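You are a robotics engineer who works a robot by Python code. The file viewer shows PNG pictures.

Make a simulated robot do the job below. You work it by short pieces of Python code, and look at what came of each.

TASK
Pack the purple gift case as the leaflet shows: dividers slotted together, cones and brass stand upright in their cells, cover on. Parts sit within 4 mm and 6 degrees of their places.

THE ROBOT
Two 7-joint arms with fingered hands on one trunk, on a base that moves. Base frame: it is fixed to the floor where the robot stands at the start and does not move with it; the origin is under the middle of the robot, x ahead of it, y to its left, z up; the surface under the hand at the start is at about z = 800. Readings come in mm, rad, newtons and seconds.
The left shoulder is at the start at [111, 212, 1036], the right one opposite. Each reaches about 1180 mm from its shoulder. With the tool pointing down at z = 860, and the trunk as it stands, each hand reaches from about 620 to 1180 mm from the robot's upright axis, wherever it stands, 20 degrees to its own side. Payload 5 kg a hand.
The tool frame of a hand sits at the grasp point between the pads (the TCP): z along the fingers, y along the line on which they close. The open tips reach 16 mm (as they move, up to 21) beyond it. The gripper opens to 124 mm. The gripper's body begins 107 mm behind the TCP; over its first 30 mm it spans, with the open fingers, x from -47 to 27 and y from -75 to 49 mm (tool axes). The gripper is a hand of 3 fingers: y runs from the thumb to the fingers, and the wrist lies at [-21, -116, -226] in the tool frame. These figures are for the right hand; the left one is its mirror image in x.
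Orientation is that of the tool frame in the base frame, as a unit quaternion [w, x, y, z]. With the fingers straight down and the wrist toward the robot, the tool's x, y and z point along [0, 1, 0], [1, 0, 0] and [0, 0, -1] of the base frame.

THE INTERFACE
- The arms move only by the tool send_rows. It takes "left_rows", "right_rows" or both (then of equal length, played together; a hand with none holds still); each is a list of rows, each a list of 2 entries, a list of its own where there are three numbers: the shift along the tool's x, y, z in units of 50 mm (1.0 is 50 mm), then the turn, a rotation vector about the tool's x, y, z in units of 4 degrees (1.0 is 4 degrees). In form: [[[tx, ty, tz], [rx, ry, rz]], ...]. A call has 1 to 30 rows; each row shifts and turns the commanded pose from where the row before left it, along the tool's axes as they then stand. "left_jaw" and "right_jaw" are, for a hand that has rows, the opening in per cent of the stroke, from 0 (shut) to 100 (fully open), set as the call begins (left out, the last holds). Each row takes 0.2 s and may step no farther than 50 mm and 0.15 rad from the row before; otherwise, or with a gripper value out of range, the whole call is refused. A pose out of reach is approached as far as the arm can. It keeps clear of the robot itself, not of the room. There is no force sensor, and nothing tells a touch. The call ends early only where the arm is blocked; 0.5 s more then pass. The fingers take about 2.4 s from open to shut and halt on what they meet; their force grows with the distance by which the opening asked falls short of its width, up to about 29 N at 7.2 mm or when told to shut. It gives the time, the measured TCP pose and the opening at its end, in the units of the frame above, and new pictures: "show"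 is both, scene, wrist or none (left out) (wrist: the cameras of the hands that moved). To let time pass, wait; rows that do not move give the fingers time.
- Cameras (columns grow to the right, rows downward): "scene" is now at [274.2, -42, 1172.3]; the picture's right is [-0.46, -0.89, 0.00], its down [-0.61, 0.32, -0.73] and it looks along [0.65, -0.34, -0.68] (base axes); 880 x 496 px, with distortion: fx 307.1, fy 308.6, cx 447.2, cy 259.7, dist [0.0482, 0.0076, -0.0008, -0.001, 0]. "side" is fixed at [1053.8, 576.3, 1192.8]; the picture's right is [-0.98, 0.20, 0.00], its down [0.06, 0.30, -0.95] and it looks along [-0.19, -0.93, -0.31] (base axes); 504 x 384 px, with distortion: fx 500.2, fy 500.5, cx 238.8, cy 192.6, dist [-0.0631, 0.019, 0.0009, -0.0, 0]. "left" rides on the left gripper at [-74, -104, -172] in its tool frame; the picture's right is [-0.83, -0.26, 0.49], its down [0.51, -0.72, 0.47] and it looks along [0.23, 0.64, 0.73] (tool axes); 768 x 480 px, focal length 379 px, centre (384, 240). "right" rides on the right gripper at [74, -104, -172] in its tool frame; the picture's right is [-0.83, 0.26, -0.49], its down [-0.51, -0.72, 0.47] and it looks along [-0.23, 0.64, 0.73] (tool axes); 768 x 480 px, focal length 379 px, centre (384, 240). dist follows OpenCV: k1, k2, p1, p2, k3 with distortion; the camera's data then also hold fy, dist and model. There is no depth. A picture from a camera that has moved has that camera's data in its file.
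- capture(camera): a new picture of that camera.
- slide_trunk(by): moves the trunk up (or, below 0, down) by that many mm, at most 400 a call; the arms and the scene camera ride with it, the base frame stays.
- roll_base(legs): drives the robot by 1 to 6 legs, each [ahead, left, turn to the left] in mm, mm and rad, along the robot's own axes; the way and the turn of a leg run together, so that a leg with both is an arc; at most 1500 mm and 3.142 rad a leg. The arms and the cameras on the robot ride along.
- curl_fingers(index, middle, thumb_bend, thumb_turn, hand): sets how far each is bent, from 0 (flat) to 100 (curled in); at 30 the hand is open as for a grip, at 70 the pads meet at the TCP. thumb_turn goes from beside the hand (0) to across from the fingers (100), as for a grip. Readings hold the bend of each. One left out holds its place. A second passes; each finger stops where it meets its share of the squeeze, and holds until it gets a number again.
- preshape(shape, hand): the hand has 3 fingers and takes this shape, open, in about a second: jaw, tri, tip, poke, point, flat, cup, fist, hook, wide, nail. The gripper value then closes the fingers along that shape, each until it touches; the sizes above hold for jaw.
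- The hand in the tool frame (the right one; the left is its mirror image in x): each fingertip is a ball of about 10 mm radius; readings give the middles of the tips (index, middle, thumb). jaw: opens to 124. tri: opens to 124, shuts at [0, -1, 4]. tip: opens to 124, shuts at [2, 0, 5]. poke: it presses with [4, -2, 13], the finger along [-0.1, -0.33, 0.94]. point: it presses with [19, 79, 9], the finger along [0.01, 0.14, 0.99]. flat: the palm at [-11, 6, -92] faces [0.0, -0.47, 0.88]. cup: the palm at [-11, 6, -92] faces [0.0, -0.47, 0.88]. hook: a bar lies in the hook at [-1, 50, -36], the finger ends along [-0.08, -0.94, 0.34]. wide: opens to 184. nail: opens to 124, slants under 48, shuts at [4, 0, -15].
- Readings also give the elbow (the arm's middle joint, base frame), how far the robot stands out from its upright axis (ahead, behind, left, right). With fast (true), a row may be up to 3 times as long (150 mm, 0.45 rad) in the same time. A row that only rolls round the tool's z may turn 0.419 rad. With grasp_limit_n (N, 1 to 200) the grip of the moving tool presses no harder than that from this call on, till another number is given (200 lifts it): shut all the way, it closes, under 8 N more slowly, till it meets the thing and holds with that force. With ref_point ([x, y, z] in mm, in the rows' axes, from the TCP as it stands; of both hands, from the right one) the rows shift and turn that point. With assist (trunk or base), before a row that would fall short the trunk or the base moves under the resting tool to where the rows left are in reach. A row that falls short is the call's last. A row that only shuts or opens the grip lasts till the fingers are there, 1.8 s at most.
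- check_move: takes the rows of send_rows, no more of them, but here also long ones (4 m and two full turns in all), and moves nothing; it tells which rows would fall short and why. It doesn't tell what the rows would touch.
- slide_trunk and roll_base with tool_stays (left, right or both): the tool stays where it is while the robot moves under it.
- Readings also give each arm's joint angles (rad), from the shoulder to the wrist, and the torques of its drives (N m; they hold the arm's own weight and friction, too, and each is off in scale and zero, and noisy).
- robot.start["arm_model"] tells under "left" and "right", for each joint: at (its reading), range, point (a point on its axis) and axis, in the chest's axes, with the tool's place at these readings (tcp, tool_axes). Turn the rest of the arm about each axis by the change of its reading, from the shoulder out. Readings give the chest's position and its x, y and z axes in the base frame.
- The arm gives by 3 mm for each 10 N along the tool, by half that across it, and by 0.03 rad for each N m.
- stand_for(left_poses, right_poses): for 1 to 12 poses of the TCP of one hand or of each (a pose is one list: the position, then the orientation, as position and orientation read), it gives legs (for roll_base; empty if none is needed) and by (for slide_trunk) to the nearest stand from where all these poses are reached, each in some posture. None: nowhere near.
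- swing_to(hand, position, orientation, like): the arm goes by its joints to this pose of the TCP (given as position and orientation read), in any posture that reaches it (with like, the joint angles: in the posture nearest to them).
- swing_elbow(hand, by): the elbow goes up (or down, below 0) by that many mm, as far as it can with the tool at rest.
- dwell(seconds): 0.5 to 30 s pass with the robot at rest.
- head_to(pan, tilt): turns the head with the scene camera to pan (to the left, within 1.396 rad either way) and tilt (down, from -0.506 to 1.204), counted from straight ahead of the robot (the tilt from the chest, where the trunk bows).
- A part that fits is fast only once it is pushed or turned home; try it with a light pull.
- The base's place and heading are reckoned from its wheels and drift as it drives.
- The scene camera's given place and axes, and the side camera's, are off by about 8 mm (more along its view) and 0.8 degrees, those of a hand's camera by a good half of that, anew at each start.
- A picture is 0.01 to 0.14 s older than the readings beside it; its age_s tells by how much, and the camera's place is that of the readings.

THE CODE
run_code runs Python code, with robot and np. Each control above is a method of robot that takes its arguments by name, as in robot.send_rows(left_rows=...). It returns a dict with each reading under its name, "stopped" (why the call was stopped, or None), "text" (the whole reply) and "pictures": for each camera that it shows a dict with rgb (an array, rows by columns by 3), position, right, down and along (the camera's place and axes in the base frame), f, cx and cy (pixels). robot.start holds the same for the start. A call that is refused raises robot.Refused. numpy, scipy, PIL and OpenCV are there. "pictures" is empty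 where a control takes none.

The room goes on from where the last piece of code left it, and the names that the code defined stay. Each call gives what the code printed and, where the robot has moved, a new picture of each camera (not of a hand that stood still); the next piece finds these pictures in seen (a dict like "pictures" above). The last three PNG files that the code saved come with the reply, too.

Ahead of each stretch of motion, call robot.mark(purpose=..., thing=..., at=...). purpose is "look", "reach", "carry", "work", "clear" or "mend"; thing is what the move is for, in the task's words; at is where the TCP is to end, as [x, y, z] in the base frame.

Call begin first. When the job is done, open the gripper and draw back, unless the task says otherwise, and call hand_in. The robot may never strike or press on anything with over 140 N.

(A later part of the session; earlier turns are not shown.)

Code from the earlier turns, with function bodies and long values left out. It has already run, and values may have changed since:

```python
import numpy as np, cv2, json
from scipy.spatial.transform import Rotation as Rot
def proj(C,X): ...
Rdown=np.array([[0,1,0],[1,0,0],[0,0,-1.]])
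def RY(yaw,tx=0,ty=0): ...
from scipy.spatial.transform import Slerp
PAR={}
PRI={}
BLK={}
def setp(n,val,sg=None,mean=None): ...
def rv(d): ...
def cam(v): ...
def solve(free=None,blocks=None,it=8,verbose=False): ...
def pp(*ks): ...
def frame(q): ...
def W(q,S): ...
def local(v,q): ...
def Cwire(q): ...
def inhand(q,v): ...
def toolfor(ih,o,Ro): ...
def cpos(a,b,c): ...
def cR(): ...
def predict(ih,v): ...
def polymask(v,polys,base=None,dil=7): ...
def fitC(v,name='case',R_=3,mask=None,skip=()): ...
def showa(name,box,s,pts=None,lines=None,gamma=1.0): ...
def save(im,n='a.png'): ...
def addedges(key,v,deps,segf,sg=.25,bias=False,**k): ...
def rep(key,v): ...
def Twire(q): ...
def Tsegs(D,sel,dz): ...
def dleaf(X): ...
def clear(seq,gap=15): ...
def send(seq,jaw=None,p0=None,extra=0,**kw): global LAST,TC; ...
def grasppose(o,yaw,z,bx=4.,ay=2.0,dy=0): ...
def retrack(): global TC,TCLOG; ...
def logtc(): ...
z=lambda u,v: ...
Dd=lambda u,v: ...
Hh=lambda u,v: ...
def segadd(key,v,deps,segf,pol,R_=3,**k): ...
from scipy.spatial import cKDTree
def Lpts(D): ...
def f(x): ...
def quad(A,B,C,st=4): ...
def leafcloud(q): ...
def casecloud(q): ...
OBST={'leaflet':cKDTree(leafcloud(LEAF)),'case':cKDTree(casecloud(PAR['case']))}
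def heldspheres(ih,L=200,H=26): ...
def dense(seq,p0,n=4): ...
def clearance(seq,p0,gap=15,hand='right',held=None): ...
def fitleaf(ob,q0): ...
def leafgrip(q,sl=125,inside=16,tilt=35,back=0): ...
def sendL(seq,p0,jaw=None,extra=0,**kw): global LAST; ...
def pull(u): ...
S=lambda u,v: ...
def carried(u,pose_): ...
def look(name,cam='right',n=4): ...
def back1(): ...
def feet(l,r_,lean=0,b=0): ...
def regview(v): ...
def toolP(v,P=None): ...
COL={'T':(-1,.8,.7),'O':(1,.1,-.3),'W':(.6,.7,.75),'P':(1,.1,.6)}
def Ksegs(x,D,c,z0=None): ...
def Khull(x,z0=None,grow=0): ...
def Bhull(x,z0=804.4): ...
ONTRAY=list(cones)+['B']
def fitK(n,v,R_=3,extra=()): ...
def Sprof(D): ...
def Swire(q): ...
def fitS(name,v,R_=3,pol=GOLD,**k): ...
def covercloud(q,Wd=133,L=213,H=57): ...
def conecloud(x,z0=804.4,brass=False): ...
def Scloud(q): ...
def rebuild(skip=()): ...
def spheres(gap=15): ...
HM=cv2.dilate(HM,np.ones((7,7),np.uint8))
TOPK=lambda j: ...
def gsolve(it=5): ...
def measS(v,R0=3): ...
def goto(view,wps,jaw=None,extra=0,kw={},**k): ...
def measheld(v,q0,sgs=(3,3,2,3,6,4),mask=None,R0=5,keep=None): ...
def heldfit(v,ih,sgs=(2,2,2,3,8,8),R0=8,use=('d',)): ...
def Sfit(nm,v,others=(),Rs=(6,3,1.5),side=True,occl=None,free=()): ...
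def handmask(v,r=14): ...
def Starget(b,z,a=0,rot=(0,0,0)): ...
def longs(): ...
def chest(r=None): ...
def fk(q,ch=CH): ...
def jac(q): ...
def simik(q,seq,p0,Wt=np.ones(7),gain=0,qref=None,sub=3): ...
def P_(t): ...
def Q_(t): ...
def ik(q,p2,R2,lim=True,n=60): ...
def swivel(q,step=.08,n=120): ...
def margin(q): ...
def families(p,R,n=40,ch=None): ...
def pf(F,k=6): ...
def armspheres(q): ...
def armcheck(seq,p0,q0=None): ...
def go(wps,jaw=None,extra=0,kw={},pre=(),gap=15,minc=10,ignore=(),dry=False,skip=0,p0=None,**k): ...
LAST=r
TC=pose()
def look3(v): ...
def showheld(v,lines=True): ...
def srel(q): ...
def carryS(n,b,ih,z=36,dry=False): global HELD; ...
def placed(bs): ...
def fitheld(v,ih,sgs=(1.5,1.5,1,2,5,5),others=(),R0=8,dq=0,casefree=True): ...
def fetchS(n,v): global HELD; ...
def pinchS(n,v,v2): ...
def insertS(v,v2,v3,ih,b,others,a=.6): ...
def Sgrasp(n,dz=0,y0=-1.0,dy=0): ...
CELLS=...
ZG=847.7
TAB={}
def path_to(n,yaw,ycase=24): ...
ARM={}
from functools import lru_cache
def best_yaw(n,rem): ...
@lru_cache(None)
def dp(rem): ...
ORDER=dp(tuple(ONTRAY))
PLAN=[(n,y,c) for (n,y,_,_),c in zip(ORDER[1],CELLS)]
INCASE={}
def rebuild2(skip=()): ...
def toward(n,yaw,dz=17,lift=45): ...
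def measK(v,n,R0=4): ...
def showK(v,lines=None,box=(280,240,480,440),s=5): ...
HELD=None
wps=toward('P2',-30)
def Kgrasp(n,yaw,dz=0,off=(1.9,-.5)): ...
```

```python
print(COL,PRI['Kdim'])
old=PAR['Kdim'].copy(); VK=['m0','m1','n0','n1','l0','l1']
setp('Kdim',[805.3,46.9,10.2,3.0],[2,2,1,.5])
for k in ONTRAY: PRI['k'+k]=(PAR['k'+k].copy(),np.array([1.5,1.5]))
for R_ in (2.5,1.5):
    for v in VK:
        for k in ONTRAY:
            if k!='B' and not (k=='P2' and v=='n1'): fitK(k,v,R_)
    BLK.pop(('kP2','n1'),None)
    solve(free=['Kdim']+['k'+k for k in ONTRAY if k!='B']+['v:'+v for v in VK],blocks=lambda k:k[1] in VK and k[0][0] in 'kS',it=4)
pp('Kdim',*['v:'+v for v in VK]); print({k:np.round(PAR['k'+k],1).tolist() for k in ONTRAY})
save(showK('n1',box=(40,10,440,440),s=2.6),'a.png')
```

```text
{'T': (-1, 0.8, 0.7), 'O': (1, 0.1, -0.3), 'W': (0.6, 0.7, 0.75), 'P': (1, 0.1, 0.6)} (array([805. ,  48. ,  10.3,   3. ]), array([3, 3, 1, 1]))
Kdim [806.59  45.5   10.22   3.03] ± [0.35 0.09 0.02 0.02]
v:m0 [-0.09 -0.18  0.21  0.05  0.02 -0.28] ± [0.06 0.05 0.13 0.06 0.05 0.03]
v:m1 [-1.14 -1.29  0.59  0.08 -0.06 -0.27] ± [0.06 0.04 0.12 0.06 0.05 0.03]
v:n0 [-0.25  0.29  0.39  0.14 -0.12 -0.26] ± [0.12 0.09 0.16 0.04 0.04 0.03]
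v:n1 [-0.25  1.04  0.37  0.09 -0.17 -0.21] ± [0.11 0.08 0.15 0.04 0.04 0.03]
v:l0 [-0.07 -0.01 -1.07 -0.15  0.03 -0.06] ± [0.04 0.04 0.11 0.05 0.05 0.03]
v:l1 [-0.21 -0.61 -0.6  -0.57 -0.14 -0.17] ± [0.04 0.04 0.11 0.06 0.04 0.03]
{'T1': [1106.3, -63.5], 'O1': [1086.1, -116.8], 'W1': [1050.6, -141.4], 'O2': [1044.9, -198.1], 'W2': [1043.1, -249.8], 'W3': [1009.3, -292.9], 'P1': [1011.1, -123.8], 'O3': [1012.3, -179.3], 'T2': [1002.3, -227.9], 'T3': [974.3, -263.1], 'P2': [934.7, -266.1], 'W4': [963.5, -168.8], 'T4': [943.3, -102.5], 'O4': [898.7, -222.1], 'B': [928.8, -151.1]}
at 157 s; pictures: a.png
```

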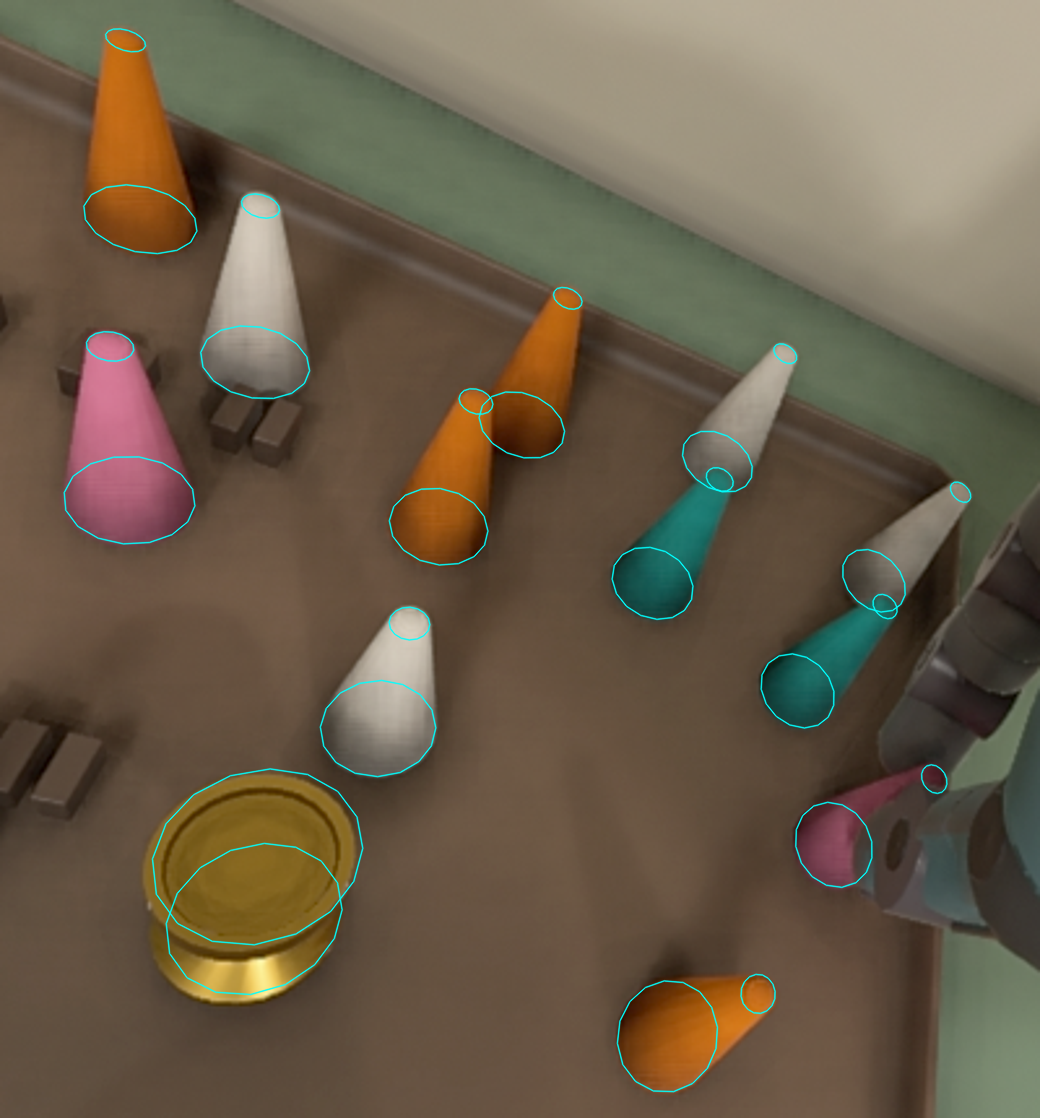

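```python
def KsegsQ(q,D,c):
    o,R=frame(q); S=Ksegs(np.zeros(2),D,R.T@(c-o),z0=0.0)
    return np.stack([o+S[:,0]@R.T,o+S[:,1]@R.T,S[:,2]@R.T],1)
def KhullQ(q):
    o,R=frame(q); return [o+l@R.T for l in Khull(np.zeros(2),z0=0.0)]
def cone_ih(n,v):
    p,R=toolP(v); return R.T@(np.r_[PAR['k'+n],PAR['Kdim'][0]]-p),R.T@RY0(R)
def RY0(R):  # upright frame with the hand's yaw
    return rv([0,0,Rot.from_matrix(R@Rdown.T).as_euler('xyz',degrees=True)[2]])
YC=PAR['case'][5]+45
def Ktarget(a,b,z): return cpos(a,b,z),rv([0,0,PAR['case'][5]+45])
def conesph(ih): return np.array([np.r_[ih[0]+ih[1]@np.array([x,y,z]),r] for x,y,z,r in [(7*np.cos(f),7*np.sin(f),2.5,3.6) for f in np.arange(8)*np.pi/4]+[(0,0,12,8.6),(0,0,24,6.8)]])
def carryK(n,cell,ih,z=6,dry=False,thing='cone'):
    global HELD
    HELD=conesph(ih)
    if n in ONTRAY: ONTRAY.remove(n)
    rebuild2()
    tp=toolfor(ih,*Ktarget(cell[0],cell[1],z)); p,R=TC
    Rm=Slerp([0,1],Rot.from_matrix([R,tp[1]]))
    wps=[(p+[0,0,78],R),(np.array([790,-222,935.]),Rm(.15).as_matrix()),(np.array([655,-350,930.]),Rm(.55).as_matrix()),(tp[0]+[0,0,42]-cR()[:,0]*12,tp[1]),tp]
    if not dry: robot.mark(purpose='carry',thing=thing,at=[float(x) for x in toolfor(ih,*Ktarget(cell[0],cell[1],-25.7))[0]])
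    return go(wps,skip=0,minc=2,gap=8,dry=dry)
IHK=cone_ih('P2','n1'); print(IHK[0])
seq,qq=carryK('P2',(40,80),IHK,dry=True); print(clearance(seq,TC,8,held=HELD))
r=carryK('P2',(40,80),IHK,thing='pink cone'); logtc()
look3('n2'); q=predict(IHK,'n2')
save(showa('n2',(250,220,500,470),4,lines=KhullQ(q)+Cwire(PAR['case']),gamma=.7),'a.png')
```

```text
[ 1.87 -1.14 40.  ]
rows 17 {'leaflet': 48, 'case': 14, 'cover': 58, 'cones': 12, 'wall': 133} 
 arm {'near': 'leaflet', 'clear': 78, 'margin': 0.31, 'err': 0.0, 'dq': 0.25, 'elbow_z': 1040, 'q': array([ 2.27,  1.64, -1.45,  1.96,  1.7 , -1.07, -0.12])}
{'leaflet': array([82, 82, 82, 81, 82, 84, 82, 73, 73, 78, 91, 95, 90, 84, 72, 55, 48]), 'case': array([339, 341, 346, 333, 320, 309, 282, 246, 210, 174, 136,  99,  66,  48,  38,  20,  14]), 'cover': array([ 68,  73,  81,  72,  63,  58,  61,  77, 103, 137, 175, 215, 253, 289, 322, 339, 338]), 'cones': array([ 12,  16,  28,  37,  42,  63,  98, 134, 167, 201, 236, 267, 295, 324, 351, 361, 359]), 'wall': array([133, 133, 135, 153, 191, 232, 270, 299, 319, 338, 354, 361, 357, 353, 347, 341, 338])}
rows 17 {'leaflet': 48, 'case': 14, 'cover': 58, 'cones': 12, 'wall': 133} 
 arm {'near': 'leaflet', 'clear': 78, 'margin': 0.31, 'err': 0.0, 'dq': 0.25, 'elbow_z': 1040, 'q': array([ 2.27,  1.64, -1.45,  1.96,  1.7 , -1.07, -0.12])}
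t 160.9 stop None p [ 633.9 -519.4  879.9] rpy [ 0.06 -0.1  24.18] gap 4.5 tips [[3.2, 10.3, 5.0], [-13.2, -3.5, -71.3], [-0.7, -13.7, 2.6]] elbow [108.4, -690.6, 1039.9]
   reading-cmd [-0.21  1.06  1.46] [ 0.02 -0.   -0.2 ]
   q [2.204, 1.648, -1.372, 1.963, 1.705, -1.068, -0.115]
at 161 s; pictures: scene, right, side, a.png
```

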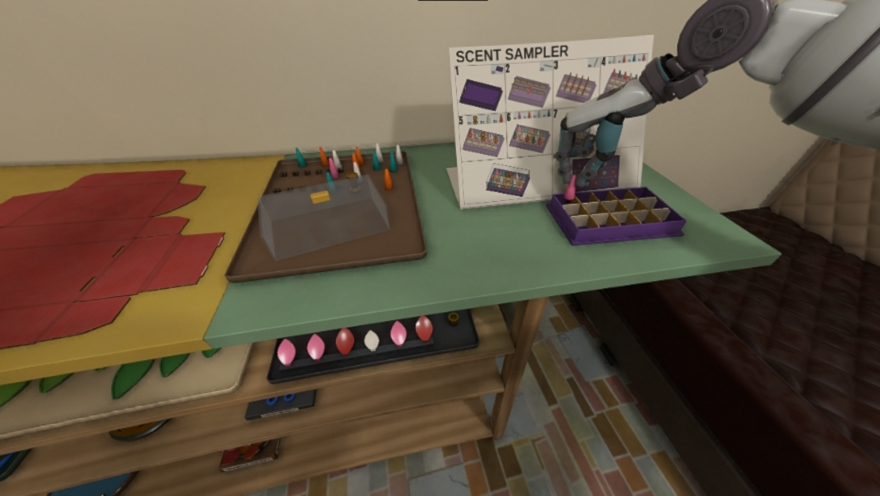

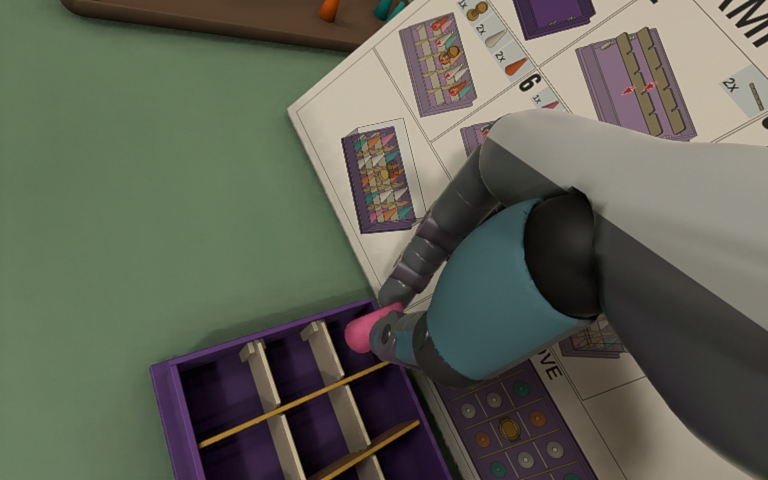

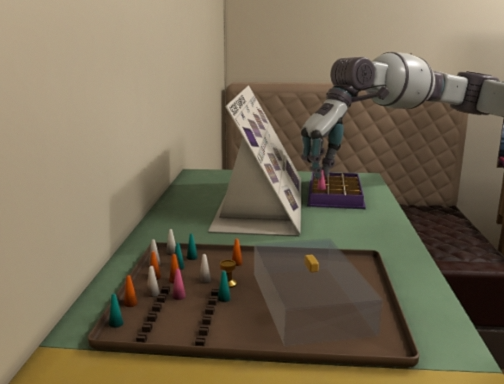

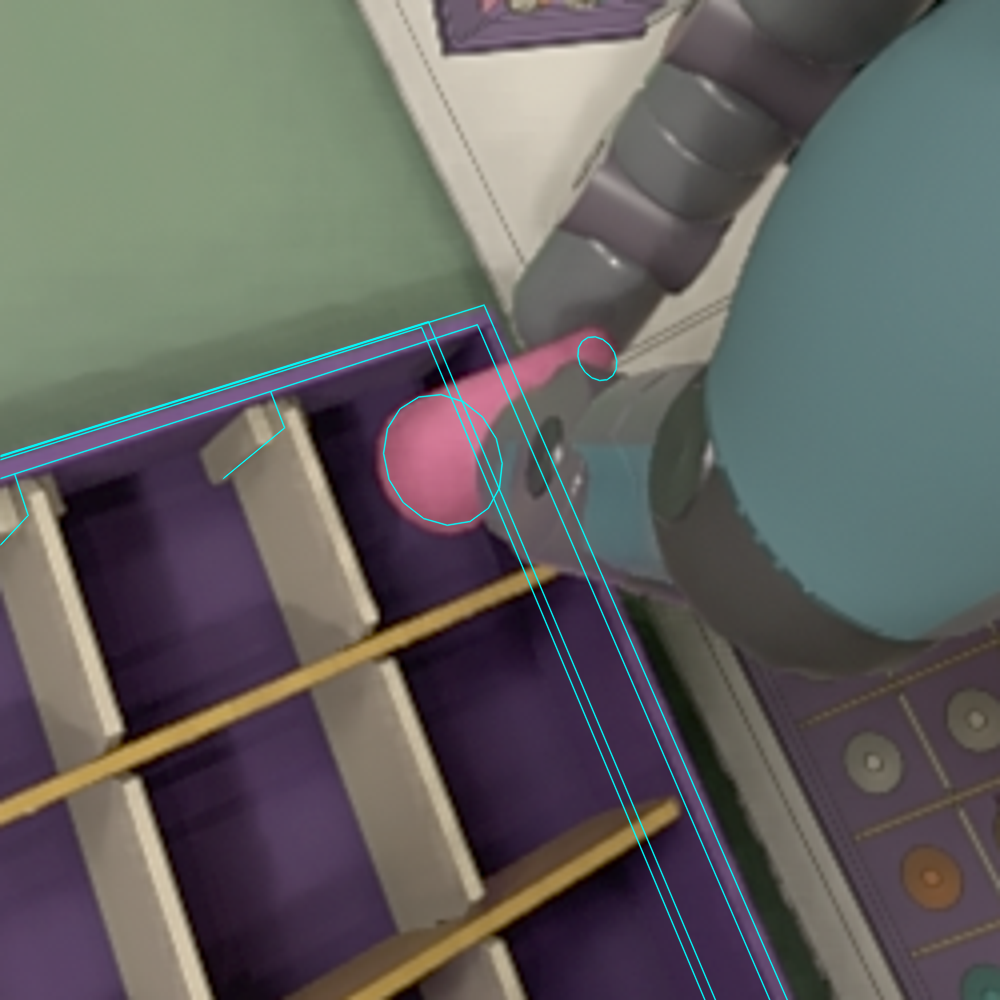

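```python
def Gsegs(cc):
    S=[]
    for b in (60,20,-20,-60):
        s=1 if cc[1]<b else -1
        for a in (-40,0,40): S.append(((a-14,b+s*1.16,.3),(a+14,b+s*1.16,.3),(0,s,1)))
    for a in (20,-20):
        s=1 if cc[0]<a else -1
        for b in (80,40,0,-40,-80): S.append(((a+.3+s*1.1,b-12,.3),(a+.3+s*1.1,b+12,.3),(s,0,1)))
    return np.array(S,float)
def fitG(v,R_,mask):
    cc=local(v,PAR['case']); S=Gsegs(cc)
    addedges('grid',v,['case'],lambda P:W(P['case'],S),R_=R_,pol=[1]*len(S),mask=mask,minc=8,bias=True,sg=.6)
def packedhulls(): return [(Bhull if n=='B' else Khull)(cpos(a,b,0),z0=PAR['case'][2]-26) for n,(a,b) in INCASE.items()]
def fitKQ(nm,v,col,R_,mask=None,occl=None,minc=6):
    C=cam(v); addedges(nm,v,[nm],lambda P:KsegsQ(P[nm],PAR['Kdim'],C['c']),R_=R_,pol=[col]*7,mask=mask,minc=minc,step=1.5,occl=occl,bias=True)
def gridhide(c,X):
    o,R=frame(PAR['case']); cc=R.T@(c-o); Y=(X-o)@R; d=cc-Y; Z=Y+d*(-Y[:,2]/d[:,2])[:,None]
    cell=np.round(Y[:,:2]/40)*40
    return (Y[:,2]<1.5)&(np.abs(Z[:,:2]-cell).max(1)>16.5)
def krel(q):
    o,R=frame(PAR['case']); o2,R2=frame(q); u=R.T@R2[:,2]; return np.r_[R.T@(o2-o),np.degrees(u[:2])]
def fitcase(v,R_,held=()):
    ws=list(held)+packedhulls(); m=polymask(v,ws,dil=5)
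    fitC(v,R_=R_,mask=m); fitG(v,min(R_,3),m)
    for u in (v+'s',v+'d'): fitC(u,R_=min(R_,2),skip=(2,3,8,9,1,6),mask=polymask(u,ws,base=handmask(u),dil=3))
def measHK(v,n,ih,R0=4,sgs=(1.5,1.5,.7,3,3,.01)):
    nm='h'+v; setp(nm,predict(ih,v),sgs); col=COL[n[0]]
    for R_ in (R0,2.5,1.5):
        fitcase(v,R_,[KhullQ(PAR[nm])])
        fitKQ(nm,v,col,R_,occl=gridhide)
        for u in (v+'s',v+'d'): fitKQ(nm,u,col,min(R_,2),mask=polymask(u,packedhulls(),base=handmask(u),dil=1),occl=gridhide,minc=8)
        solve(free=[nm,'case','v:'+v,'v:'+v+'s','v:'+v+'d'])
    pp('case','v:'+v); rep('case',v); rep('grid',v)
    for u in (v,v+'s',v+'d'): rep(nm,u)
    ih=inhand(PAR[nm],v); print('rel',krel(PAR[nm]),'in hand',ih[0]); return ih
def gridlines(): return [[cpos(-60,b,0),cpos(60,b,0)] for b in (60,20,-20,-60)]+[[cpos(a,-100,0),cpos(a,100,0)] for a in (20,-20)]
def showHK(v,q=None):
    q=PAR['h'+v] if q is None else q; X=q[:3]+[0,0,22]; ln=KhullQ(q)
    def box(u,w,h): c=proj(cam(u),X); return (int(c[0]-w/2),int(c[1]-h/2),int(c[0]-w/2)+w,int(c[1]-h/2)+h)
    a=showa(v,(280,265,460,405),5,lines=ln+gridlines()+Cwire(PAR['case'])[:2],gamma=.7)
    b=showa(v+'s',box(v+'s',45,35),10,lines=ln,gamma=.7); c=showa(v+'d',box(v+'d',45,35),10,lines=ln,gamma=.7)
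    return np.hstack([a,np.vstack([b,c])])
ih=measHK('n2','P2',IHK); save(showHK('n2'),'a.png')
```

```text
case [ 566.74 -579.96  832.31    0.07   -0.05  -20.63] ± [0.03 0.03 0.02 0.01 0.02 0.02]
v:n2 [-1.31  1.    0.45  0.1  -0.01  0.25] ± [0.08 0.09 0.12 0.09 0.07 0.05]
case n2 0:0.21(63) 2:0.30(63) 3:0.07(98) 6:0.02(75) 8:-0.03(73) 10:0.02(69)
grid n2 0:0.66(31) 1:-0.01(24) 2:-0.44(11) 4:-0.12(14) 5:0.29(21) 12:0.20(20) 13:0.21(22) 14:0.19(5) 17:0.22(22) 18:0.22(25)
hn2 n2 1:0.39(19) 2:-0.12(4) 3:0.00(5) 4:0.10(5) 5:0.41(4)
hn2 n2s 0:-0.10(5) 1:-0.86(7) 2:-0.27(1) 3:0.20(1) 4:0.27(1) 5:-0.02(1)
hn2 n2d 0:-0.28(5) 1:0.16(4) 3:-0.17(1) 4:-0.18(1)
rel [37.22 80.33  6.48  1.36  2.57] in hand [ 2.02 -2.01 41.13]
at 161 s; pictures: a.png
```

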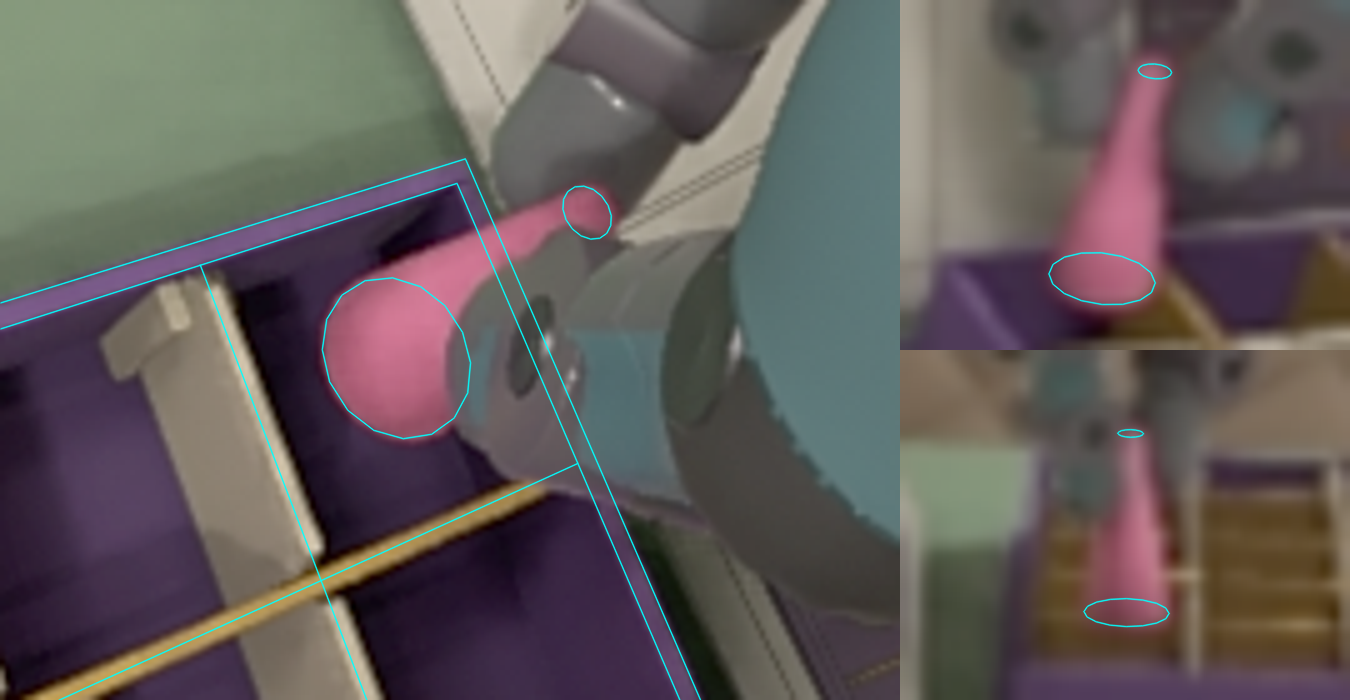

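```python
def lowerK(v,ih,cell,zb=-25.7):
    a,b=cell[:2]; ih=(ih[0],ih[1])
    p,R=toolP(v); o=cpos(a+.2,b,zb)
    # turn the hand only by the tilt that makes the cone upright
    u=(R@ih[1])[:,2]; w=np.cross(u,[0,0,1.]); R2=Rot.from_rotvec(w*.8).as_matrix()@R; p2=o-R2@ih[0]
    h=p[2]-p2[2]
    seq=[(p2+[0,0,h*f],R2) if i else (p2+[0,0,h*f]+(p-p2)*[.3,.3,0],Slerp([0,1],Rot.from_matrix([R,R2]))(.7).as_matrix()) for i,f in enumerate((.82,.5,.2,.05,0))]
    return send(seq,p0=(p,R))
lowerK('n2',ih,(40,80))
look3('n3'); ih2=measHK('n3','P2',ih,R0=3,sgs=(.5,.5,.5,1,1,.01)); save(showHK('n3'),'a.png')
```

```text
t 162.1 stop None p [ 635.7 -522.7  848.9] rpy [ 0.61 -2.2  24.17] gap 4.1 tips [[3.2, 10.3, 5.0], [-13.2, -3.5, -71.3], [-0.7, -13.7, 2.6]] elbow [100.4, -692.3, 1041.1]
   reading-cmd [0.2  0.11 2.4 ] [-0.1  -0.01 -0.19]
case [ 566.74 -579.97  832.31    0.07   -0.05  -20.63] ± [0.02 0.02 0.02 0.01 0.02 0.01]
v:n3 [-0.87  1.66  0.14  0.09 -0.04  0.1 ] ± [0.04 0.05 0.11 0.08 0.07 0.04]
case n3 0:0.23(48) 1:-0.18(104) 2:0.30(49) 3:0.03(99) 6:-0.06(97) 8:-0.08(94) 10:0.02(85)
grid n3 0:0.86(35) 1:-0.04(26) 4:-0.19(17) 5:0.33(22) 12:0.24(5) 13:0.17(25) 14:0.15(7) 17:0.24(25) 18:0.18(29)
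hn3 n3 1:0.02(18)
hn3 n3s 0:-0.34(1) 1:-0.71(2)
hn3 n3d 0:-0.12(1)
rel [ 41.66  80.36 -25.52   0.34   0.13] in hand [ 1.67 -0.77 41.2 ]
at 162 s; pictures: scene, right, side, a.png
```

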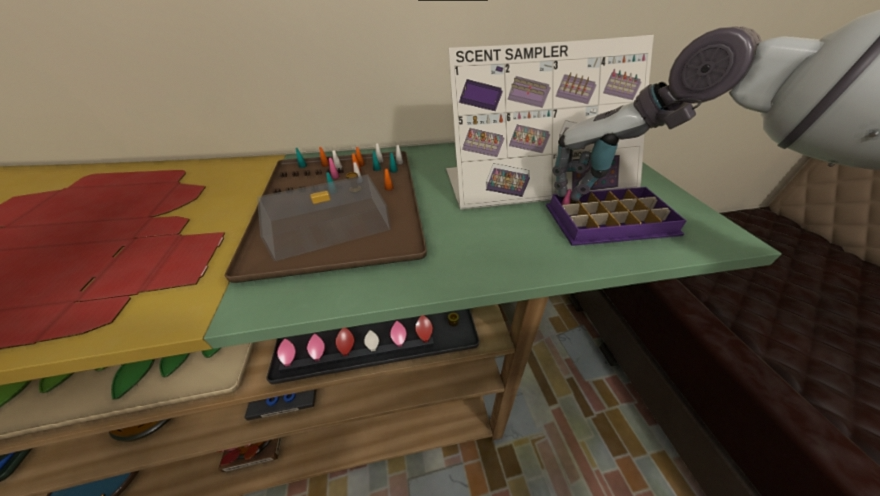

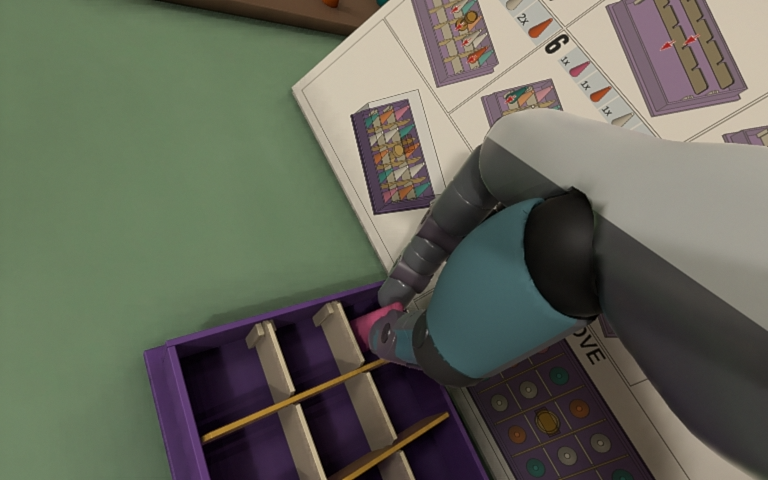

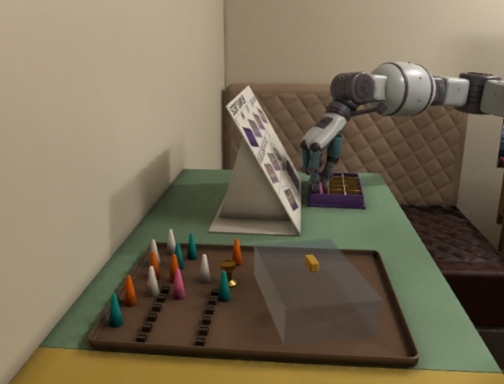

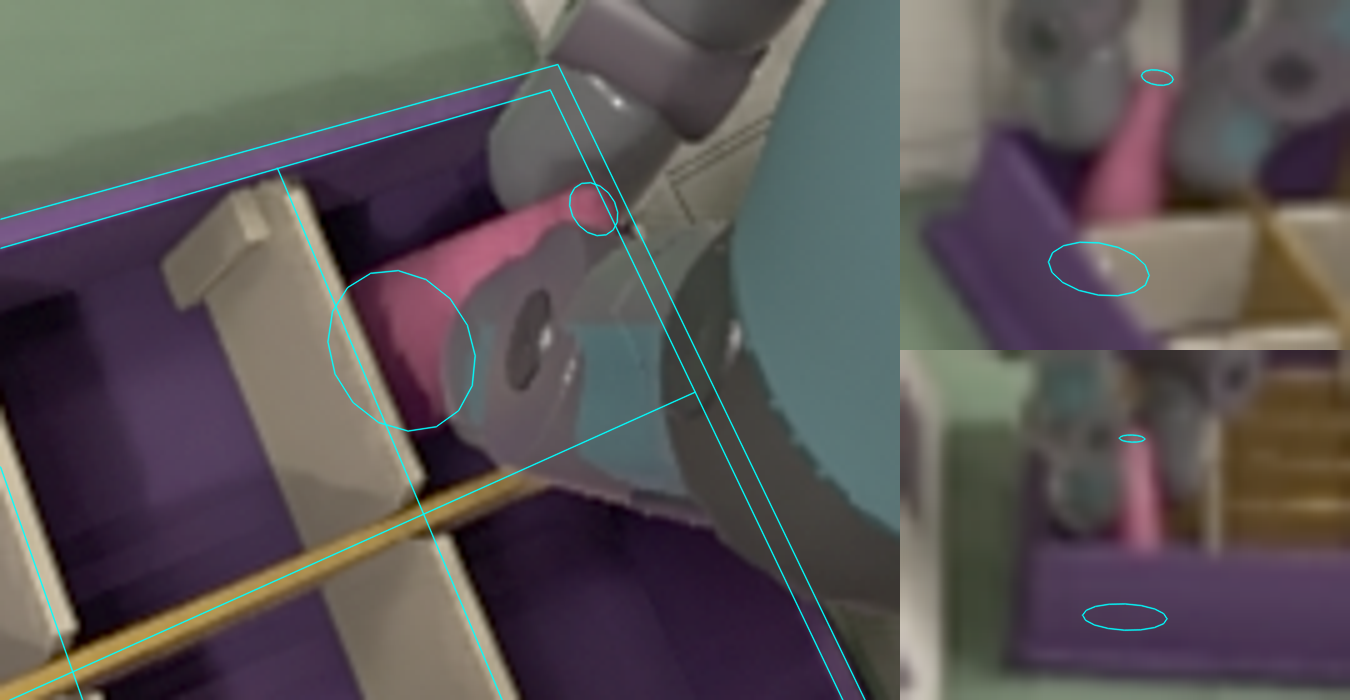

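```python
print(krel(predict(ih,'n3')))
robot.mark(purpose='clear',thing='pink cone',at=[float(x) for x in TC[0]+[0,0,45]])
r=send([TC],jaw=16)
INCASE['P2']=(40,80); HELD=None
def measPlaced(v,n,R0=3):
    look3(v); a,b=INCASE[n]; nm='c'+n; setp(nm,np.r_[cpos(a,b,-26),0,0,0],(3,3,.3,.2,.2,.01)); col=COL[n[0]]
    oth=[(Bhull if k=='B' else Khull)(cpos(*ab,0),z0=PAR['case'][2]-26) for k,ab in INCASE.items() if k!=n]
    for R_ in (R0,2,1.5):
        fitcase(v,R_)
        fitKQ(nm,v,col,R_,occl=gridhide,mask=np.zeros_like(HM))
        for u in (v+'s',v+'d'): fitKQ(nm,u,col,min(R_,2),mask=polymask(u,oth,dil=1),occl=gridhide,minc=8)
        solve(free=[nm,'case','v:'+v,'v:'+v+'s','v:'+v+'d'])
    for u in (v,v+'s',v+'d'): rep(nm,u)
    print('placed',n,krel(PAR[nm])); return PAR[nm]
q=measPlaced('n4','P2'); save(showHK('n4',q),'a.png')
```

```text
[ 40.54  79.73 -25.49   0.44   0.77]
t 163.8 stop None p [ 636.1 -522.5  849.3] rpy [ 0.6  -2.2  24.33] gap 23.3 tips [[2.0, 19.6, 4.6], [-13.7, -3.6, -57.7], [-0.4, -23.4, 2.5]] elbow [101.7, -695.0, 1039.9]
   reading-cmd [0.6  0.31 2.8 ] [-0.11 -0.01 -0.03]
cP2 n4 0:0.13(10) 1:0.09(25) 6:-0.00(3)
cP2 n4s 0:-0.29(8) 1:-0.82(8)
cP2 n4d 0:0.11(6) 1:-1.76(2)
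placed P2 [ 41.85  80.72 -25.74   0.09  -0.23]
at 165 s; pictures: scene, right, side, a.png
```

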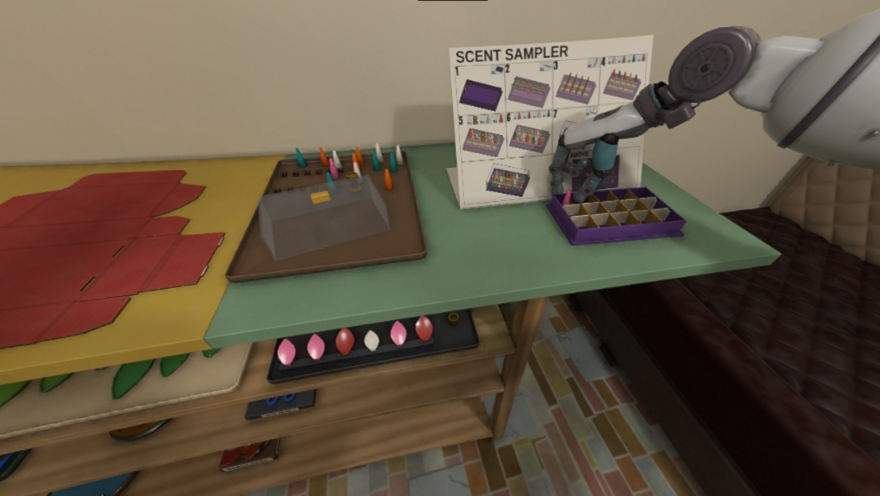

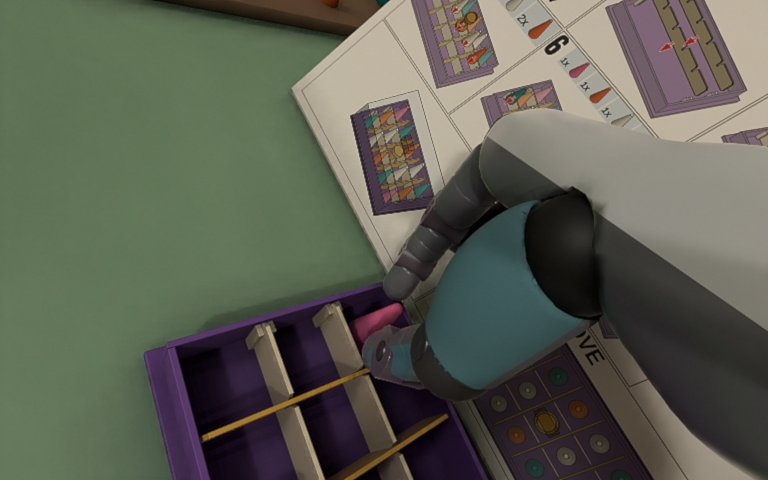

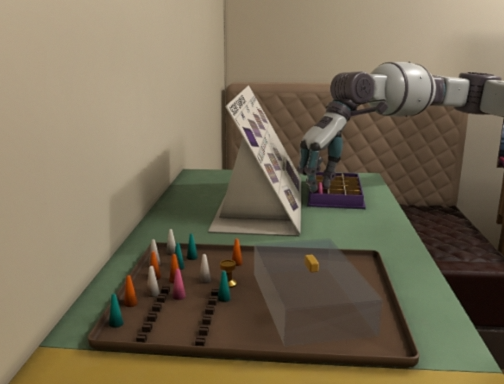

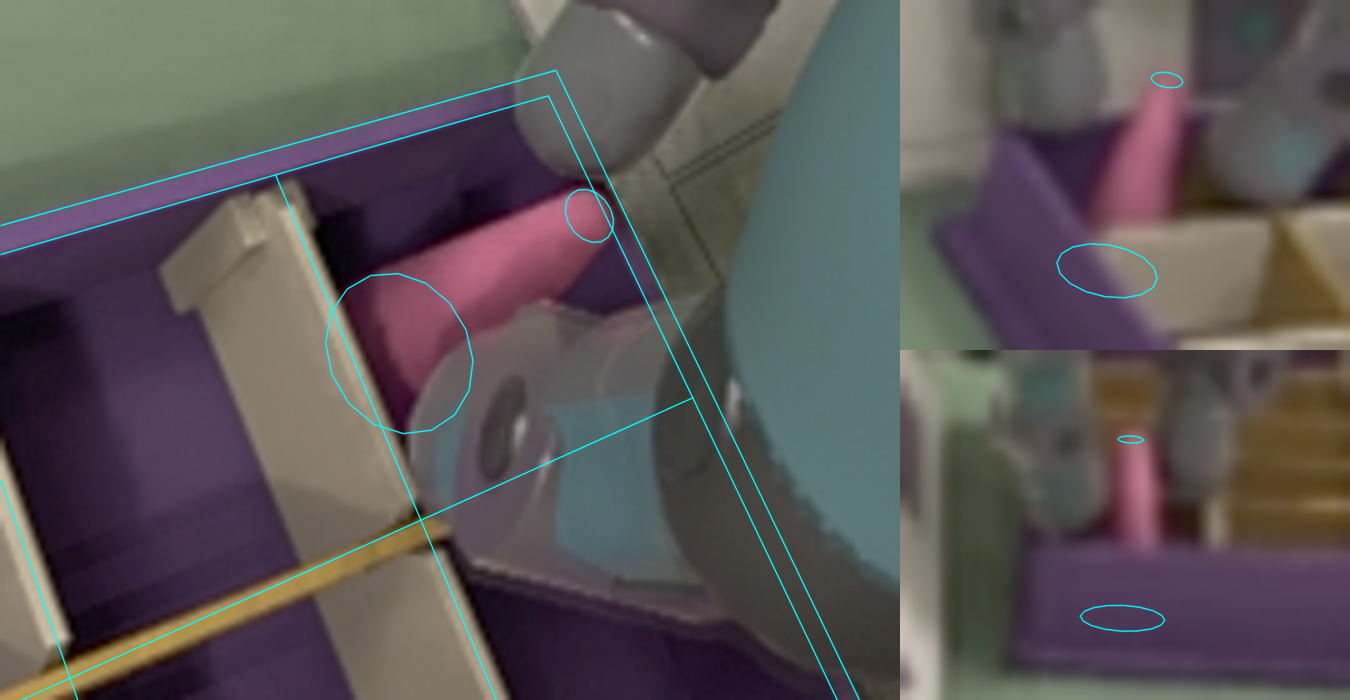

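```python
NAME={'P':'pink cone','T':'teal cone','O':'orange cone','W':'white cone','B':'brass stand'}
def pickK(i):
    global HELD
    n,yaw,cell=PLAN[i]; HELD=None; rebuild2(skip=(n,)); v=f'q{i}'
    wps=toward(n,yaw)
    seq,_=go(wps,dry=True,skip=2,gap=20)
    robot.mark(purpose='reach',thing=NAME[n[0]],at=[float(x) for x in Kgrasp(n,yaw)[0]])
    go(wps,skip=2,gap=20,minc=8); logtc()
    e=measK(v+'a',n); save(showK(v+'a'),'a.png')
    assert np.abs(e-[1.9,-.5,12.5]).max()<4.5, e
    goto(v+'a',[Kgrasp(n,yaw)],v=12,acc=8)
    r=send([TC],jaw=0,grasp_limit_n=8)
    e=measK(v+'b',n); save(showK(v+'b'),'a.png')
    assert np.abs(e-[1.9,-1,-4.5]).max()<3 and 2<r['right_opening']<9, (e,r['right_opening'])
    return cone_ih(n,v+'b')
print([k for k in LAST if 'right' in k])
def measK(v,n,R0=4):
    look(v); PRI['k'+n]=(PAR['k'+n].copy(),np.array([1.,1.]))
    for R_ in (R0,2,1.5):
        for k in ONTRAY:
            if k!='B' and np.linalg.norm(PAR['k'+k]-PAR['k'+n])<200: fitK(k,v,R_)
        solve(free=['v:'+v,'k'+n],blocks=lambda k:k[1]==v)
    p,R=toolP(v); pp('v:'+v,'k'+n); rep('k'+n,v); e=R.T@(np.r_[PAR['k'+n],852.1]-p); print('tip in tool',e); return e
```

```text
['right_position', 'right_orientation', 'right_finger_gap', 'right_shape', 'right_bend', 'right_fingertips', 'right_joint angles', 'right_joint torques', 'right_elbow', "right joints allow a turn about the tool's z of"]
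at 165 s; pictures: none, as the robot has not moved
```

```python
def pickK(i):
    global HELD
    n,yaw,cell=PLAN[i]; HELD=None; rebuild2(skip=(n,)); v=f'q{i}'
    wps=toward(n,yaw)
    robot.mark(purpose='reach',thing=NAME[n[0]],at=[float(x) for x in Kgrasp(n,yaw)[0]])
    go(wps,skip=2,gap=20,minc=8); logtc()
    e=measK(v+'a',n); save(showK(v+'a'),'a.png')
    assert np.abs(e-[1.9,-.5,12.5]).max()<4.5, e
    goto(v+'a',[Kgrasp(n,yaw)],v=12,acc=8)
    r=send([TC],jaw=0,grasp_limit_n=8)
    e=measK(v+'b',n); save(showK(v+'b'),'a.png')
    assert np.abs(e-[1.9,-1,-4.5]).max()<3 and 2<r['right_finger_gap']<9, (e,r['right_finger_gap'])
    return cone_ih(n,v+'b')
def bringK(i,ih):
    n,yaw,cell=PLAN[i]; v=f'q{i}c'
    r=carryK(n,cell,ih,thing=NAME[n[0]]); logtc()
    look3(v); ih2=measHK(v,n,ih); save(showHK(v),'b.png')
    e=krel(PAR['h'+v]); assert np.abs(e[:2]-cell[:2]).max()<5 and np.abs(e[3:]).max()<6 and np.abs(ih2[0]-ih[0]).max()<3.5,(e,ih2[0],ih[0])
    return ih2
ih=pickK(1)
ih=bringK(1,ih)
```

```text
rows 18 {'leaflet': 51, 'case': 35, 'cover': 77, 'cones': 17, 'packed': 16, 'wall': 90} 
 arm {'near': 'leaflet', 'clear': 50, 'margin': 0.35, 'err': 0.0, 'dq': 0.2, 'elbow_z': 1031, 'q': array([ 2.22,  0.73, -1.41,  1.4 ,  1.04, -1.28,  0.88])}
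t 168.7 stop None p [ 974.8 -263.5  864.1] rpy [  0.09  -0.07 -10.14] gap 19.0 tips [[2.0, 19.6, 4.6], [-13.2, -3.9, -57.0], [0.3, -21.2, 3.3]] elbow [486.9, -505.0, 1045.0]
   reading-cmd [ 0.33  1.54 -0.6 ] [ 0.07 -0.09 -0.14]
   q [2.264, 0.738, -1.485, 1.401, 1.073, -1.243, 0.899]
v:q1a [-1.64  0.23 -0.17  0.18 -0.13 -0.26] ± [0.03 0.03 0.08 0.03 0.03 0.01]
kT3 [ 974.23 -263.35] ± [0.06 0.07]
kT3 q1a 1:0.17(19) 2:-0.30(4) 3:0.12(4) 4:0.30(4) 5:-0.24(4)
tip in tool [ 0.53  0.43 12.29]
t 169.8 stop None p [ 975.7 -266.3  849.8] rpy [-0.01  0.16 -9.82] gap 19.0 tips [[2.0, 19.6, 4.6], [-13.2, -3.9, -57.0], [0.3, -21.2, 3.3]] elbow [487.3, -508.5, 1037.5]
   reading-cmd [0.52 0.12 1.88] [ 0.12 -0.06 -0.11]
t 171.3 stop None p [ 976.2 -266.4  849.7] rpy [-0.01  0.16 -9.82] gap 3.8 tips [[3.0, 11.4, 4.7], [-12.2, -4.2, -64.0], [0.7, -10.6, 3.9]] elbow [487.3, -508.5, 1037.5]
   reading-cmd [1.02 0.02 1.78] [ 0.12 -0.06 -0.11]
v:q1b [ 0.37 -0.48 -0.97  0.18 -0.17 -0.26] ± [0.03 0.02 0.08 0.03 0.03 0.01]
kT3 [ 974.05 -263.5 ] ± [0.05 0.07]
kT3 q1b 1:0.59(11) 2:-0.38(4) 3:0.14(5) 4:0.06(5) 5:0.03(4)
tip in tool [ 2.99 -1.1  -3.69]
rows 19 {'leaflet': 48, 'case': 14, 'cover': 55, 'cones': 15, 'packed': 24, 'wall': 89} 
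 arm {'near': 'leaflet', 'clear': 44, 'margin': 0.33, 'err': 0.0, 'dq': 0.17, 'elbow_z': 1040, 'q': array([ 2.28,  1.69, -1.45,  1.91,  1.75, -1.09, -0.22])}
t 175.6 stop None p [ 619.5 -561.5  877.1] rpy [ 0.29  0.19 24.4 ] gap 3.9 tips [[3.0, 11.4, 4.7], [-12.7, -3.5, -71.2], [0.7, -10.6, 3.9]] elbow [90.7, -691.4, 1041.8]
   reading-cmd [-0.98 -2.61 -3.1 ] [0.1  0.1  0.03]
   q [2.22, 1.689, -1.393, 1.909, 1.765, -1.082, -0.225]
case [ 566.73 -579.97  832.31    0.06   -0.06  -20.63] ± [0.01 0.01 0.02 0.01 0.01 0.01]
v:q1c [0.35 1.71 1.05 0.36 0.07 0.18] ± [0.06 0.07 0.08 0.07 0.06 0.03]
case q1c 0:0.24(92) 1:0.03(98) 2:0.17(91) 3:-0.13(95) 6:-0.17(119) 8:0.17(117) 10:0.01(109)
grid q1c 0:1.00(23) 1:-0.79(23) 3:0.37(31) 4:-0.02(24) 5:-0.29(12) 7:0.71(19) 8:0.96(21) 12:-0.82(7) 13:-0.62(20) 14:-0.36(22) 15:-0.20(7) 17:-0.95(20) 18:-0.72(22) 19:-0.48(25)
hq1c q1c 1:0.24(21) 2:-0.02(4) 3:-0.08(5) 4:0.06(5) 5:0.35(4)
hq1c q1cs 0:-0.14(5) 1:-0.48(7) 2:-0.53(1) 3:0.15(1) 4:0.15(1) 5:-0.08(1)
hq1c q1cd 0:-0.19(5) 1:0.11(3)
rel [39.05 38.69  2.73  1.06  2.79] in hand [ 3.18 -0.94 43.21]
at 176 s; pictures: scene, right, side, a.png, b.png
```

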